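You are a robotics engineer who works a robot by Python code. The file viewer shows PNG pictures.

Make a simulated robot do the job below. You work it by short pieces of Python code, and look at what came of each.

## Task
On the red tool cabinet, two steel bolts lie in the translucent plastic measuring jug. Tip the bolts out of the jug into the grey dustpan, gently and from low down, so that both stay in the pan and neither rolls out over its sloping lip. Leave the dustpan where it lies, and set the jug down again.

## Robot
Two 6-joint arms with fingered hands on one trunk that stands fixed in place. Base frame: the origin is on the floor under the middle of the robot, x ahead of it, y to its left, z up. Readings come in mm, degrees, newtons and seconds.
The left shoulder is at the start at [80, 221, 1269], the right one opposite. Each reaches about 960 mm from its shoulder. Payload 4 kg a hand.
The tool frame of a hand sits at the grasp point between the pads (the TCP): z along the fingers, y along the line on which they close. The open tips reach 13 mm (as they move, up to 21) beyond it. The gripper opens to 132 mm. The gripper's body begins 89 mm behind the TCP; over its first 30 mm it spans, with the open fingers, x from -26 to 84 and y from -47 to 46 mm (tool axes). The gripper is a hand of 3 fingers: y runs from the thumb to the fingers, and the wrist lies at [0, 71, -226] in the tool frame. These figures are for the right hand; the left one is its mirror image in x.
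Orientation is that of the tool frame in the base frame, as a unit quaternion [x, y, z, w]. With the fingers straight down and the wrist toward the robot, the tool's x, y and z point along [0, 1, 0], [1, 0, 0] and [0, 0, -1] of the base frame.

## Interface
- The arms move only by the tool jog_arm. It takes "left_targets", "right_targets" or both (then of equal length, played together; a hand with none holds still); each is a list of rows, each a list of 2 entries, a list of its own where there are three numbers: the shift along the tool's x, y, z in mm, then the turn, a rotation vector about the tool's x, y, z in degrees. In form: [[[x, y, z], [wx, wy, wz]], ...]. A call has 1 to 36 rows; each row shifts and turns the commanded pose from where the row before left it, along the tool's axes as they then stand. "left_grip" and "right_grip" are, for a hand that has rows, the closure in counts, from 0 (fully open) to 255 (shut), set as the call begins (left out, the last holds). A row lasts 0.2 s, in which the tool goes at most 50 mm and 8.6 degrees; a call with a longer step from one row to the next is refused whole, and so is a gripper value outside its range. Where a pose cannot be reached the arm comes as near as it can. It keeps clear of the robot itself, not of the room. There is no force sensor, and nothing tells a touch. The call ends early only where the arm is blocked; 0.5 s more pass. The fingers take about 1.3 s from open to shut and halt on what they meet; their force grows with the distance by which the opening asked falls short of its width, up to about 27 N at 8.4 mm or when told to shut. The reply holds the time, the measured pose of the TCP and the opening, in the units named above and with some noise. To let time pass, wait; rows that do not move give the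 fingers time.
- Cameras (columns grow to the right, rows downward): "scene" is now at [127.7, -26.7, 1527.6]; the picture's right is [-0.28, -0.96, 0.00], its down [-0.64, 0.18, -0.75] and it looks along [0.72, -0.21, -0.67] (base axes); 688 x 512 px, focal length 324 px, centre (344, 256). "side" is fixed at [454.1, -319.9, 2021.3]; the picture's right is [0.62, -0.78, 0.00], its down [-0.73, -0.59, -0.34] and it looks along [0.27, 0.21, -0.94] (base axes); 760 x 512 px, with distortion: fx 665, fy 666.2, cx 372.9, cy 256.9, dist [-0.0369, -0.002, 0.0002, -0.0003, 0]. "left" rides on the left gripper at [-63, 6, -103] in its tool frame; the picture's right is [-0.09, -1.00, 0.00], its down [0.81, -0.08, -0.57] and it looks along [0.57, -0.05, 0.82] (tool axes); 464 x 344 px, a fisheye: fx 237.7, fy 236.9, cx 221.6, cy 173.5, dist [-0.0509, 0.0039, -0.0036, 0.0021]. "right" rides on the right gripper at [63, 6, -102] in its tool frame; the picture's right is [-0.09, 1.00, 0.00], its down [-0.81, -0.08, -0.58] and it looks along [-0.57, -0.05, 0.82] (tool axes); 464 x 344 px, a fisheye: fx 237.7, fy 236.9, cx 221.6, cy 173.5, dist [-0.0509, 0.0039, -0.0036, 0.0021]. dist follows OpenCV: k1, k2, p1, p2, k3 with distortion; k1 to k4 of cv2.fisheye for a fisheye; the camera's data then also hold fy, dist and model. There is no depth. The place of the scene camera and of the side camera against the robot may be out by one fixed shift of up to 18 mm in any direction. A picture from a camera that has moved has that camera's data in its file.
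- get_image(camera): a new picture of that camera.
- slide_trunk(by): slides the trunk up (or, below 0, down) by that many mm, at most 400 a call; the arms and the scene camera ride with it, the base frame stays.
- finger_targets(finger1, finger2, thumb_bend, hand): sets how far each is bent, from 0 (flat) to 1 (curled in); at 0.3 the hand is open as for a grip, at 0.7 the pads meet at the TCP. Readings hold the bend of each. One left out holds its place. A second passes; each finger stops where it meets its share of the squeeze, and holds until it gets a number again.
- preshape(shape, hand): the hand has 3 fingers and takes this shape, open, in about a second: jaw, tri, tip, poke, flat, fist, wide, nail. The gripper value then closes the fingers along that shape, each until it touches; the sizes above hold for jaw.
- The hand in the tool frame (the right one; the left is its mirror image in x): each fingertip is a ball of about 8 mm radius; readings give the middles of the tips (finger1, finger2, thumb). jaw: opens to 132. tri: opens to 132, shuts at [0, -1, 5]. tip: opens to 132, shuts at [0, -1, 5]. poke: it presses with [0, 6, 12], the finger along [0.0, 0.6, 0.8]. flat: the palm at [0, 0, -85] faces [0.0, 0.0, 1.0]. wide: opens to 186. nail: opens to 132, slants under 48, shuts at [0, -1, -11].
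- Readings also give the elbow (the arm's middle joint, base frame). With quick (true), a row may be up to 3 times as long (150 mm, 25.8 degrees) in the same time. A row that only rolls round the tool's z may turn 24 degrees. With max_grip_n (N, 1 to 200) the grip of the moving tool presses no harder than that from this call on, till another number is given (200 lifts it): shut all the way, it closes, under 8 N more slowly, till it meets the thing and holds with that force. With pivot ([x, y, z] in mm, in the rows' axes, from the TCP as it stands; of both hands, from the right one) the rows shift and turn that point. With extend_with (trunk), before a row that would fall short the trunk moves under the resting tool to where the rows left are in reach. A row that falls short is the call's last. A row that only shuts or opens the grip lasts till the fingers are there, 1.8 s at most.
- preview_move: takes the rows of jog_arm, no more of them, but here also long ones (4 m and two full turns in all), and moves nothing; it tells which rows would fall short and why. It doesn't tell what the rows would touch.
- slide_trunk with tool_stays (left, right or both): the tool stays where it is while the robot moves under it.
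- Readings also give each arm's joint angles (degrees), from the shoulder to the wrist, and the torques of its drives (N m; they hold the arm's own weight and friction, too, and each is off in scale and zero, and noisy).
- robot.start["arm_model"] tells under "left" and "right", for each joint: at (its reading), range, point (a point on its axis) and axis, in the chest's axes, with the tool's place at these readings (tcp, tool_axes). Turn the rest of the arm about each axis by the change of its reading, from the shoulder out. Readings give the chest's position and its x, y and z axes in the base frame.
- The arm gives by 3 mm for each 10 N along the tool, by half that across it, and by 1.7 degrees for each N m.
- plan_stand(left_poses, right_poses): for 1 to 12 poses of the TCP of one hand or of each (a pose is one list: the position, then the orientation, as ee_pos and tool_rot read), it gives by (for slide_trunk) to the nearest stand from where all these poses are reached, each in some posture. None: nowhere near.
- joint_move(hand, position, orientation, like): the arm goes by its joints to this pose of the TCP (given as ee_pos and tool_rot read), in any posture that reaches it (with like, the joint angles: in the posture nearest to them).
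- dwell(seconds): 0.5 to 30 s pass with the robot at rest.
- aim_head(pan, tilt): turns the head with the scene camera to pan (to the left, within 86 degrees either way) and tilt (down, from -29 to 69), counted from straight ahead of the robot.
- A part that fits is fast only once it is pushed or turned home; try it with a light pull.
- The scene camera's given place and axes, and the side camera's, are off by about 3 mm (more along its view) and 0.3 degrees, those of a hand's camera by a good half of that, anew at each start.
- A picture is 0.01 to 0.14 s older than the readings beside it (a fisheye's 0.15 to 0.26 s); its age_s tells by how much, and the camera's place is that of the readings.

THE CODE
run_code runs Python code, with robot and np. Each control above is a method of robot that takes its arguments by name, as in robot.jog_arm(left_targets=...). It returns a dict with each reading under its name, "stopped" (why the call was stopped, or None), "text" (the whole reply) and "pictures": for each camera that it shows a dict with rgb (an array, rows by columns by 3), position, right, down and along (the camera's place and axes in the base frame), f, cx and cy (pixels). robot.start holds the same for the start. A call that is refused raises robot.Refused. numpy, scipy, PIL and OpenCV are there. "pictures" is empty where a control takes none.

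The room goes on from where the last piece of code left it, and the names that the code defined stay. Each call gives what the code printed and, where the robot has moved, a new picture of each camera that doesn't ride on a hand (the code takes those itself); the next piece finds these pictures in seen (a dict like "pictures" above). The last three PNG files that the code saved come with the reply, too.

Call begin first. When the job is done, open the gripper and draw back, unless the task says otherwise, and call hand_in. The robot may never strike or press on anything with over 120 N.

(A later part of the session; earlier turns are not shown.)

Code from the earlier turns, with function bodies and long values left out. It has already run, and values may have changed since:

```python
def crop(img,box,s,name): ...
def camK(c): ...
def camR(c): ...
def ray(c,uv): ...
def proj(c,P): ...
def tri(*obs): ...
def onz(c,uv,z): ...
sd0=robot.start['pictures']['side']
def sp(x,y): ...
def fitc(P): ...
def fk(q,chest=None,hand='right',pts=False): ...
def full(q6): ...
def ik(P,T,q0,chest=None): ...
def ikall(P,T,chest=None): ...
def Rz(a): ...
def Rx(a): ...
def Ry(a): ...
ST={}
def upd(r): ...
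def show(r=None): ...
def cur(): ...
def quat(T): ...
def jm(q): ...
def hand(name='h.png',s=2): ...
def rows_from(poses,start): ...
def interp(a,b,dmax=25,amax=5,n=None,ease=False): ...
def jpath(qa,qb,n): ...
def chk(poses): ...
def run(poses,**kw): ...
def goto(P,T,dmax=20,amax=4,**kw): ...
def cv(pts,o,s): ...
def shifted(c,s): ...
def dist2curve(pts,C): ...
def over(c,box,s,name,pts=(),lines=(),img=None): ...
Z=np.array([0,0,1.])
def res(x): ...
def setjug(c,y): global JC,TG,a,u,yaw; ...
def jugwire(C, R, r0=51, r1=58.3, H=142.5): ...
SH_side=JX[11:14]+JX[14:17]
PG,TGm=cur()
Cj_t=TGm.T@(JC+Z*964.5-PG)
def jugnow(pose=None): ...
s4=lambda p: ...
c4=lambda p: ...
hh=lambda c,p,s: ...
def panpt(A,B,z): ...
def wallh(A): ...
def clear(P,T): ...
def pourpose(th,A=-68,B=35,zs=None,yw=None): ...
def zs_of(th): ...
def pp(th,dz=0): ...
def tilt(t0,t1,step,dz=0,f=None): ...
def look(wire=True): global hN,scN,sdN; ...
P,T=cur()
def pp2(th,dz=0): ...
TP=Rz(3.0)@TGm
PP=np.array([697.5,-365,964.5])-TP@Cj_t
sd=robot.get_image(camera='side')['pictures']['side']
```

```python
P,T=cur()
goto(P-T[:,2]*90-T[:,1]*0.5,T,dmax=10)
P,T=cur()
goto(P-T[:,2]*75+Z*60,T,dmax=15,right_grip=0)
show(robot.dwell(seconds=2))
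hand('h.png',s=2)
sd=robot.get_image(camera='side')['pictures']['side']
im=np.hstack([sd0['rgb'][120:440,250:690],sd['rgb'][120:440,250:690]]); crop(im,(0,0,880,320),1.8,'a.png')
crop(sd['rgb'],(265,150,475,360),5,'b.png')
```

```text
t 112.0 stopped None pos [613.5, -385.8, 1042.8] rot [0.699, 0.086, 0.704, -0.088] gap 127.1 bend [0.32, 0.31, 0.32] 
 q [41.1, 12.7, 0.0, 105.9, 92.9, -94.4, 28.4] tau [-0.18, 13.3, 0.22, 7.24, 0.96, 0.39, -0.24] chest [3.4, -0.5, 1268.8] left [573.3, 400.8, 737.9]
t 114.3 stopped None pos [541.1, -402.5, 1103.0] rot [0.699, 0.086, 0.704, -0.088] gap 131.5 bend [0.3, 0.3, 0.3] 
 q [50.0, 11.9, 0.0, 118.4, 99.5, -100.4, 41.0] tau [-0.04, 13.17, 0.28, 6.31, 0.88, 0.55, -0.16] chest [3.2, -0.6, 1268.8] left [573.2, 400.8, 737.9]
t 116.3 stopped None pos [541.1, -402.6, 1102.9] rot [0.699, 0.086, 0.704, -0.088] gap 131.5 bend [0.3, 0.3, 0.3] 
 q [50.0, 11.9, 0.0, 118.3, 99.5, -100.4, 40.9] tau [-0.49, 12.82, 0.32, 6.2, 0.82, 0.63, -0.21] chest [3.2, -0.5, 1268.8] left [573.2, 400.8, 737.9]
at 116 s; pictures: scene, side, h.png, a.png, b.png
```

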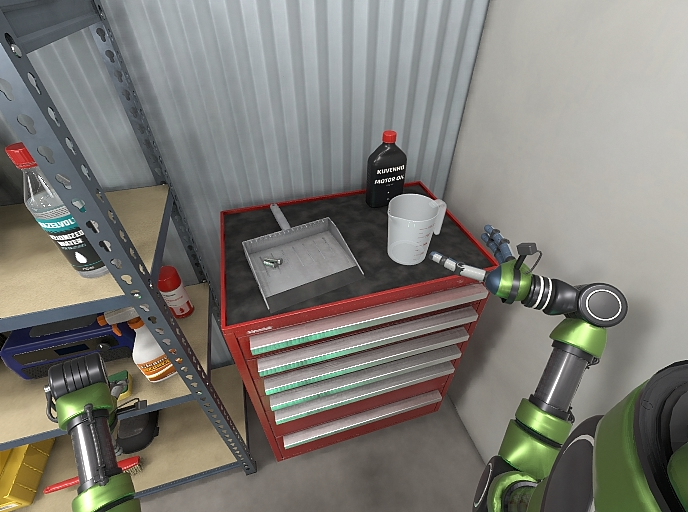

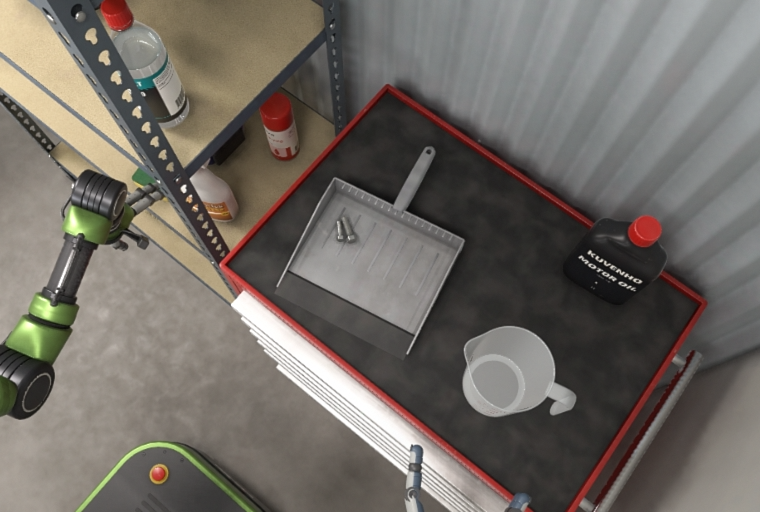

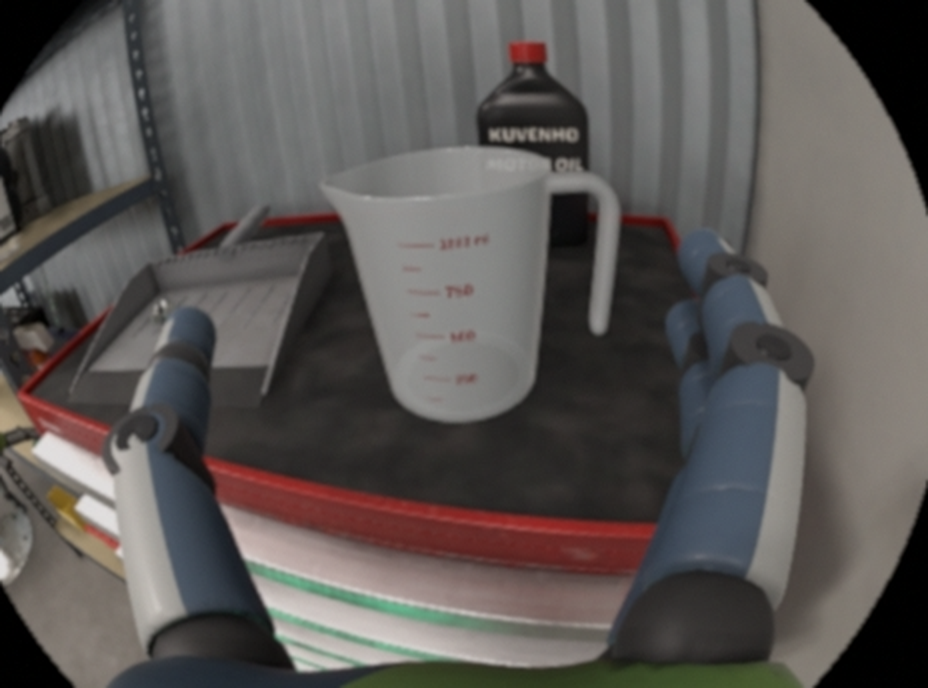

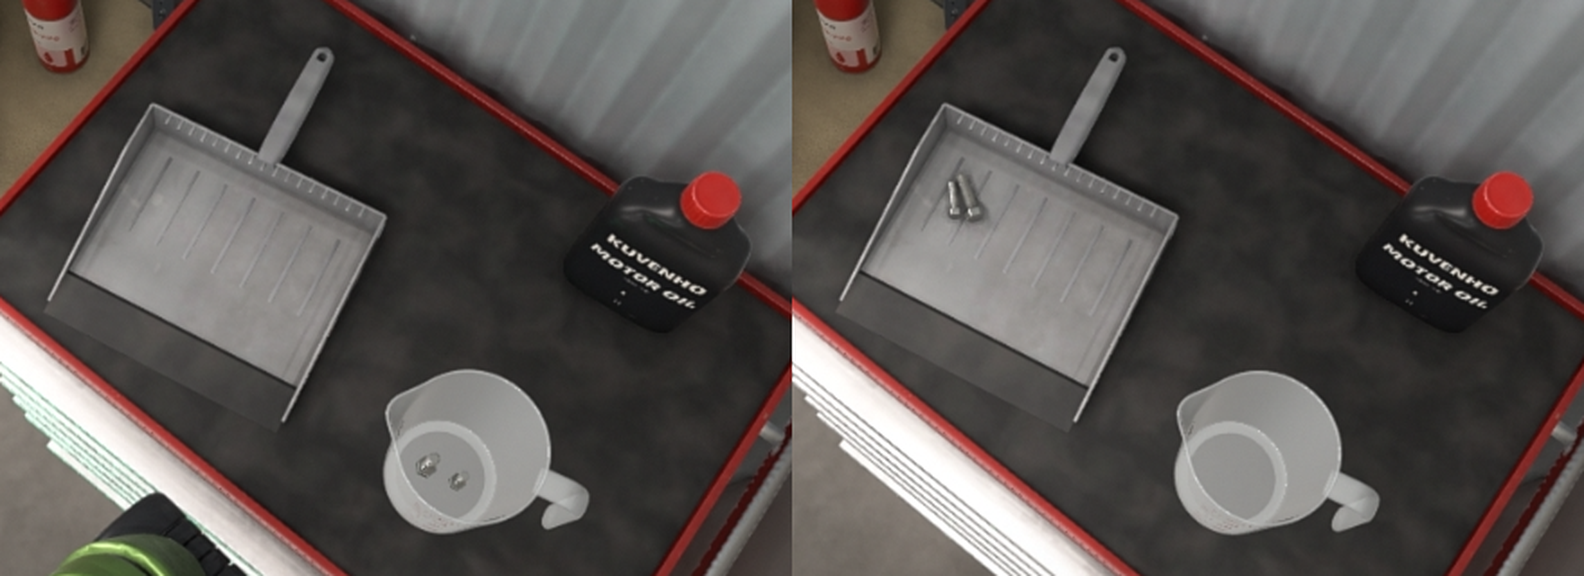

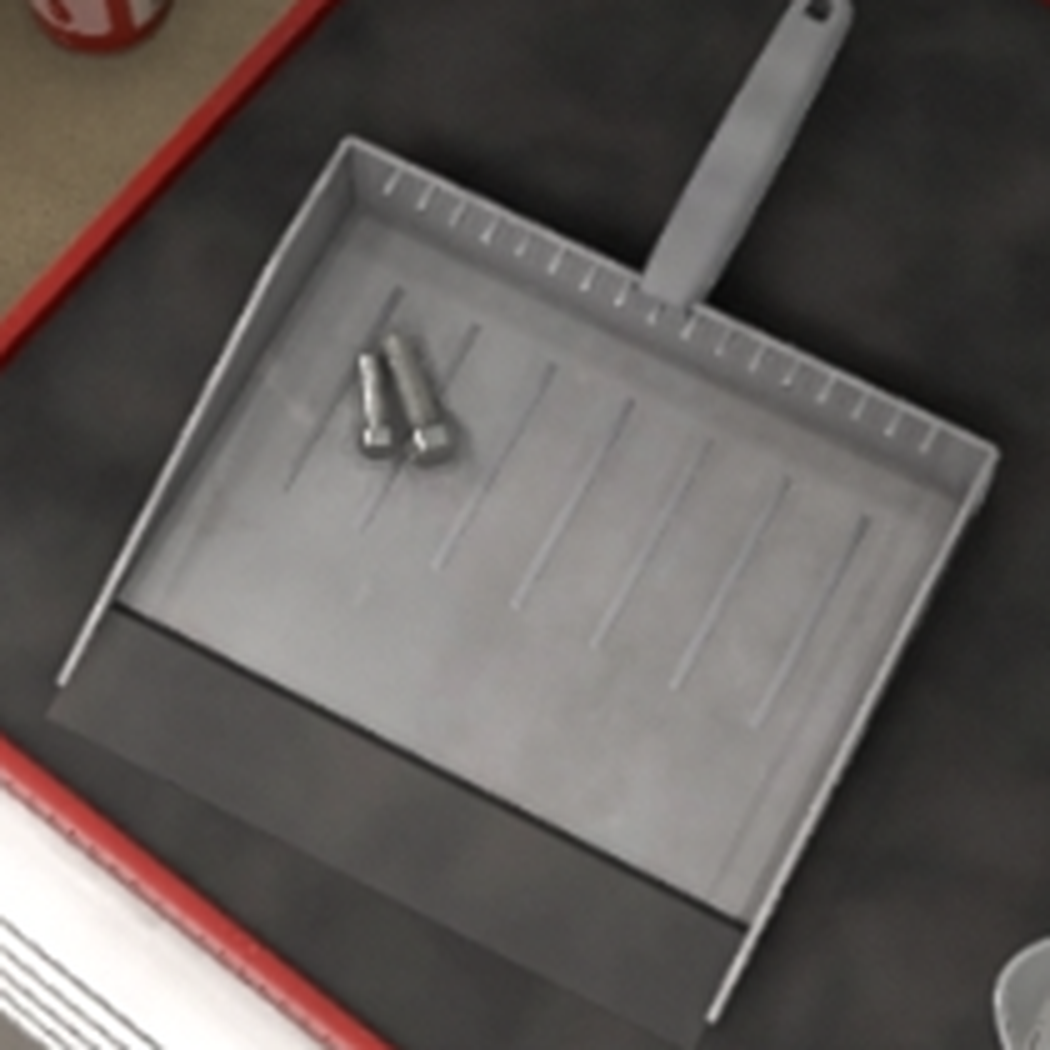

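Request:
hand_in()

```text
Handed in.
```

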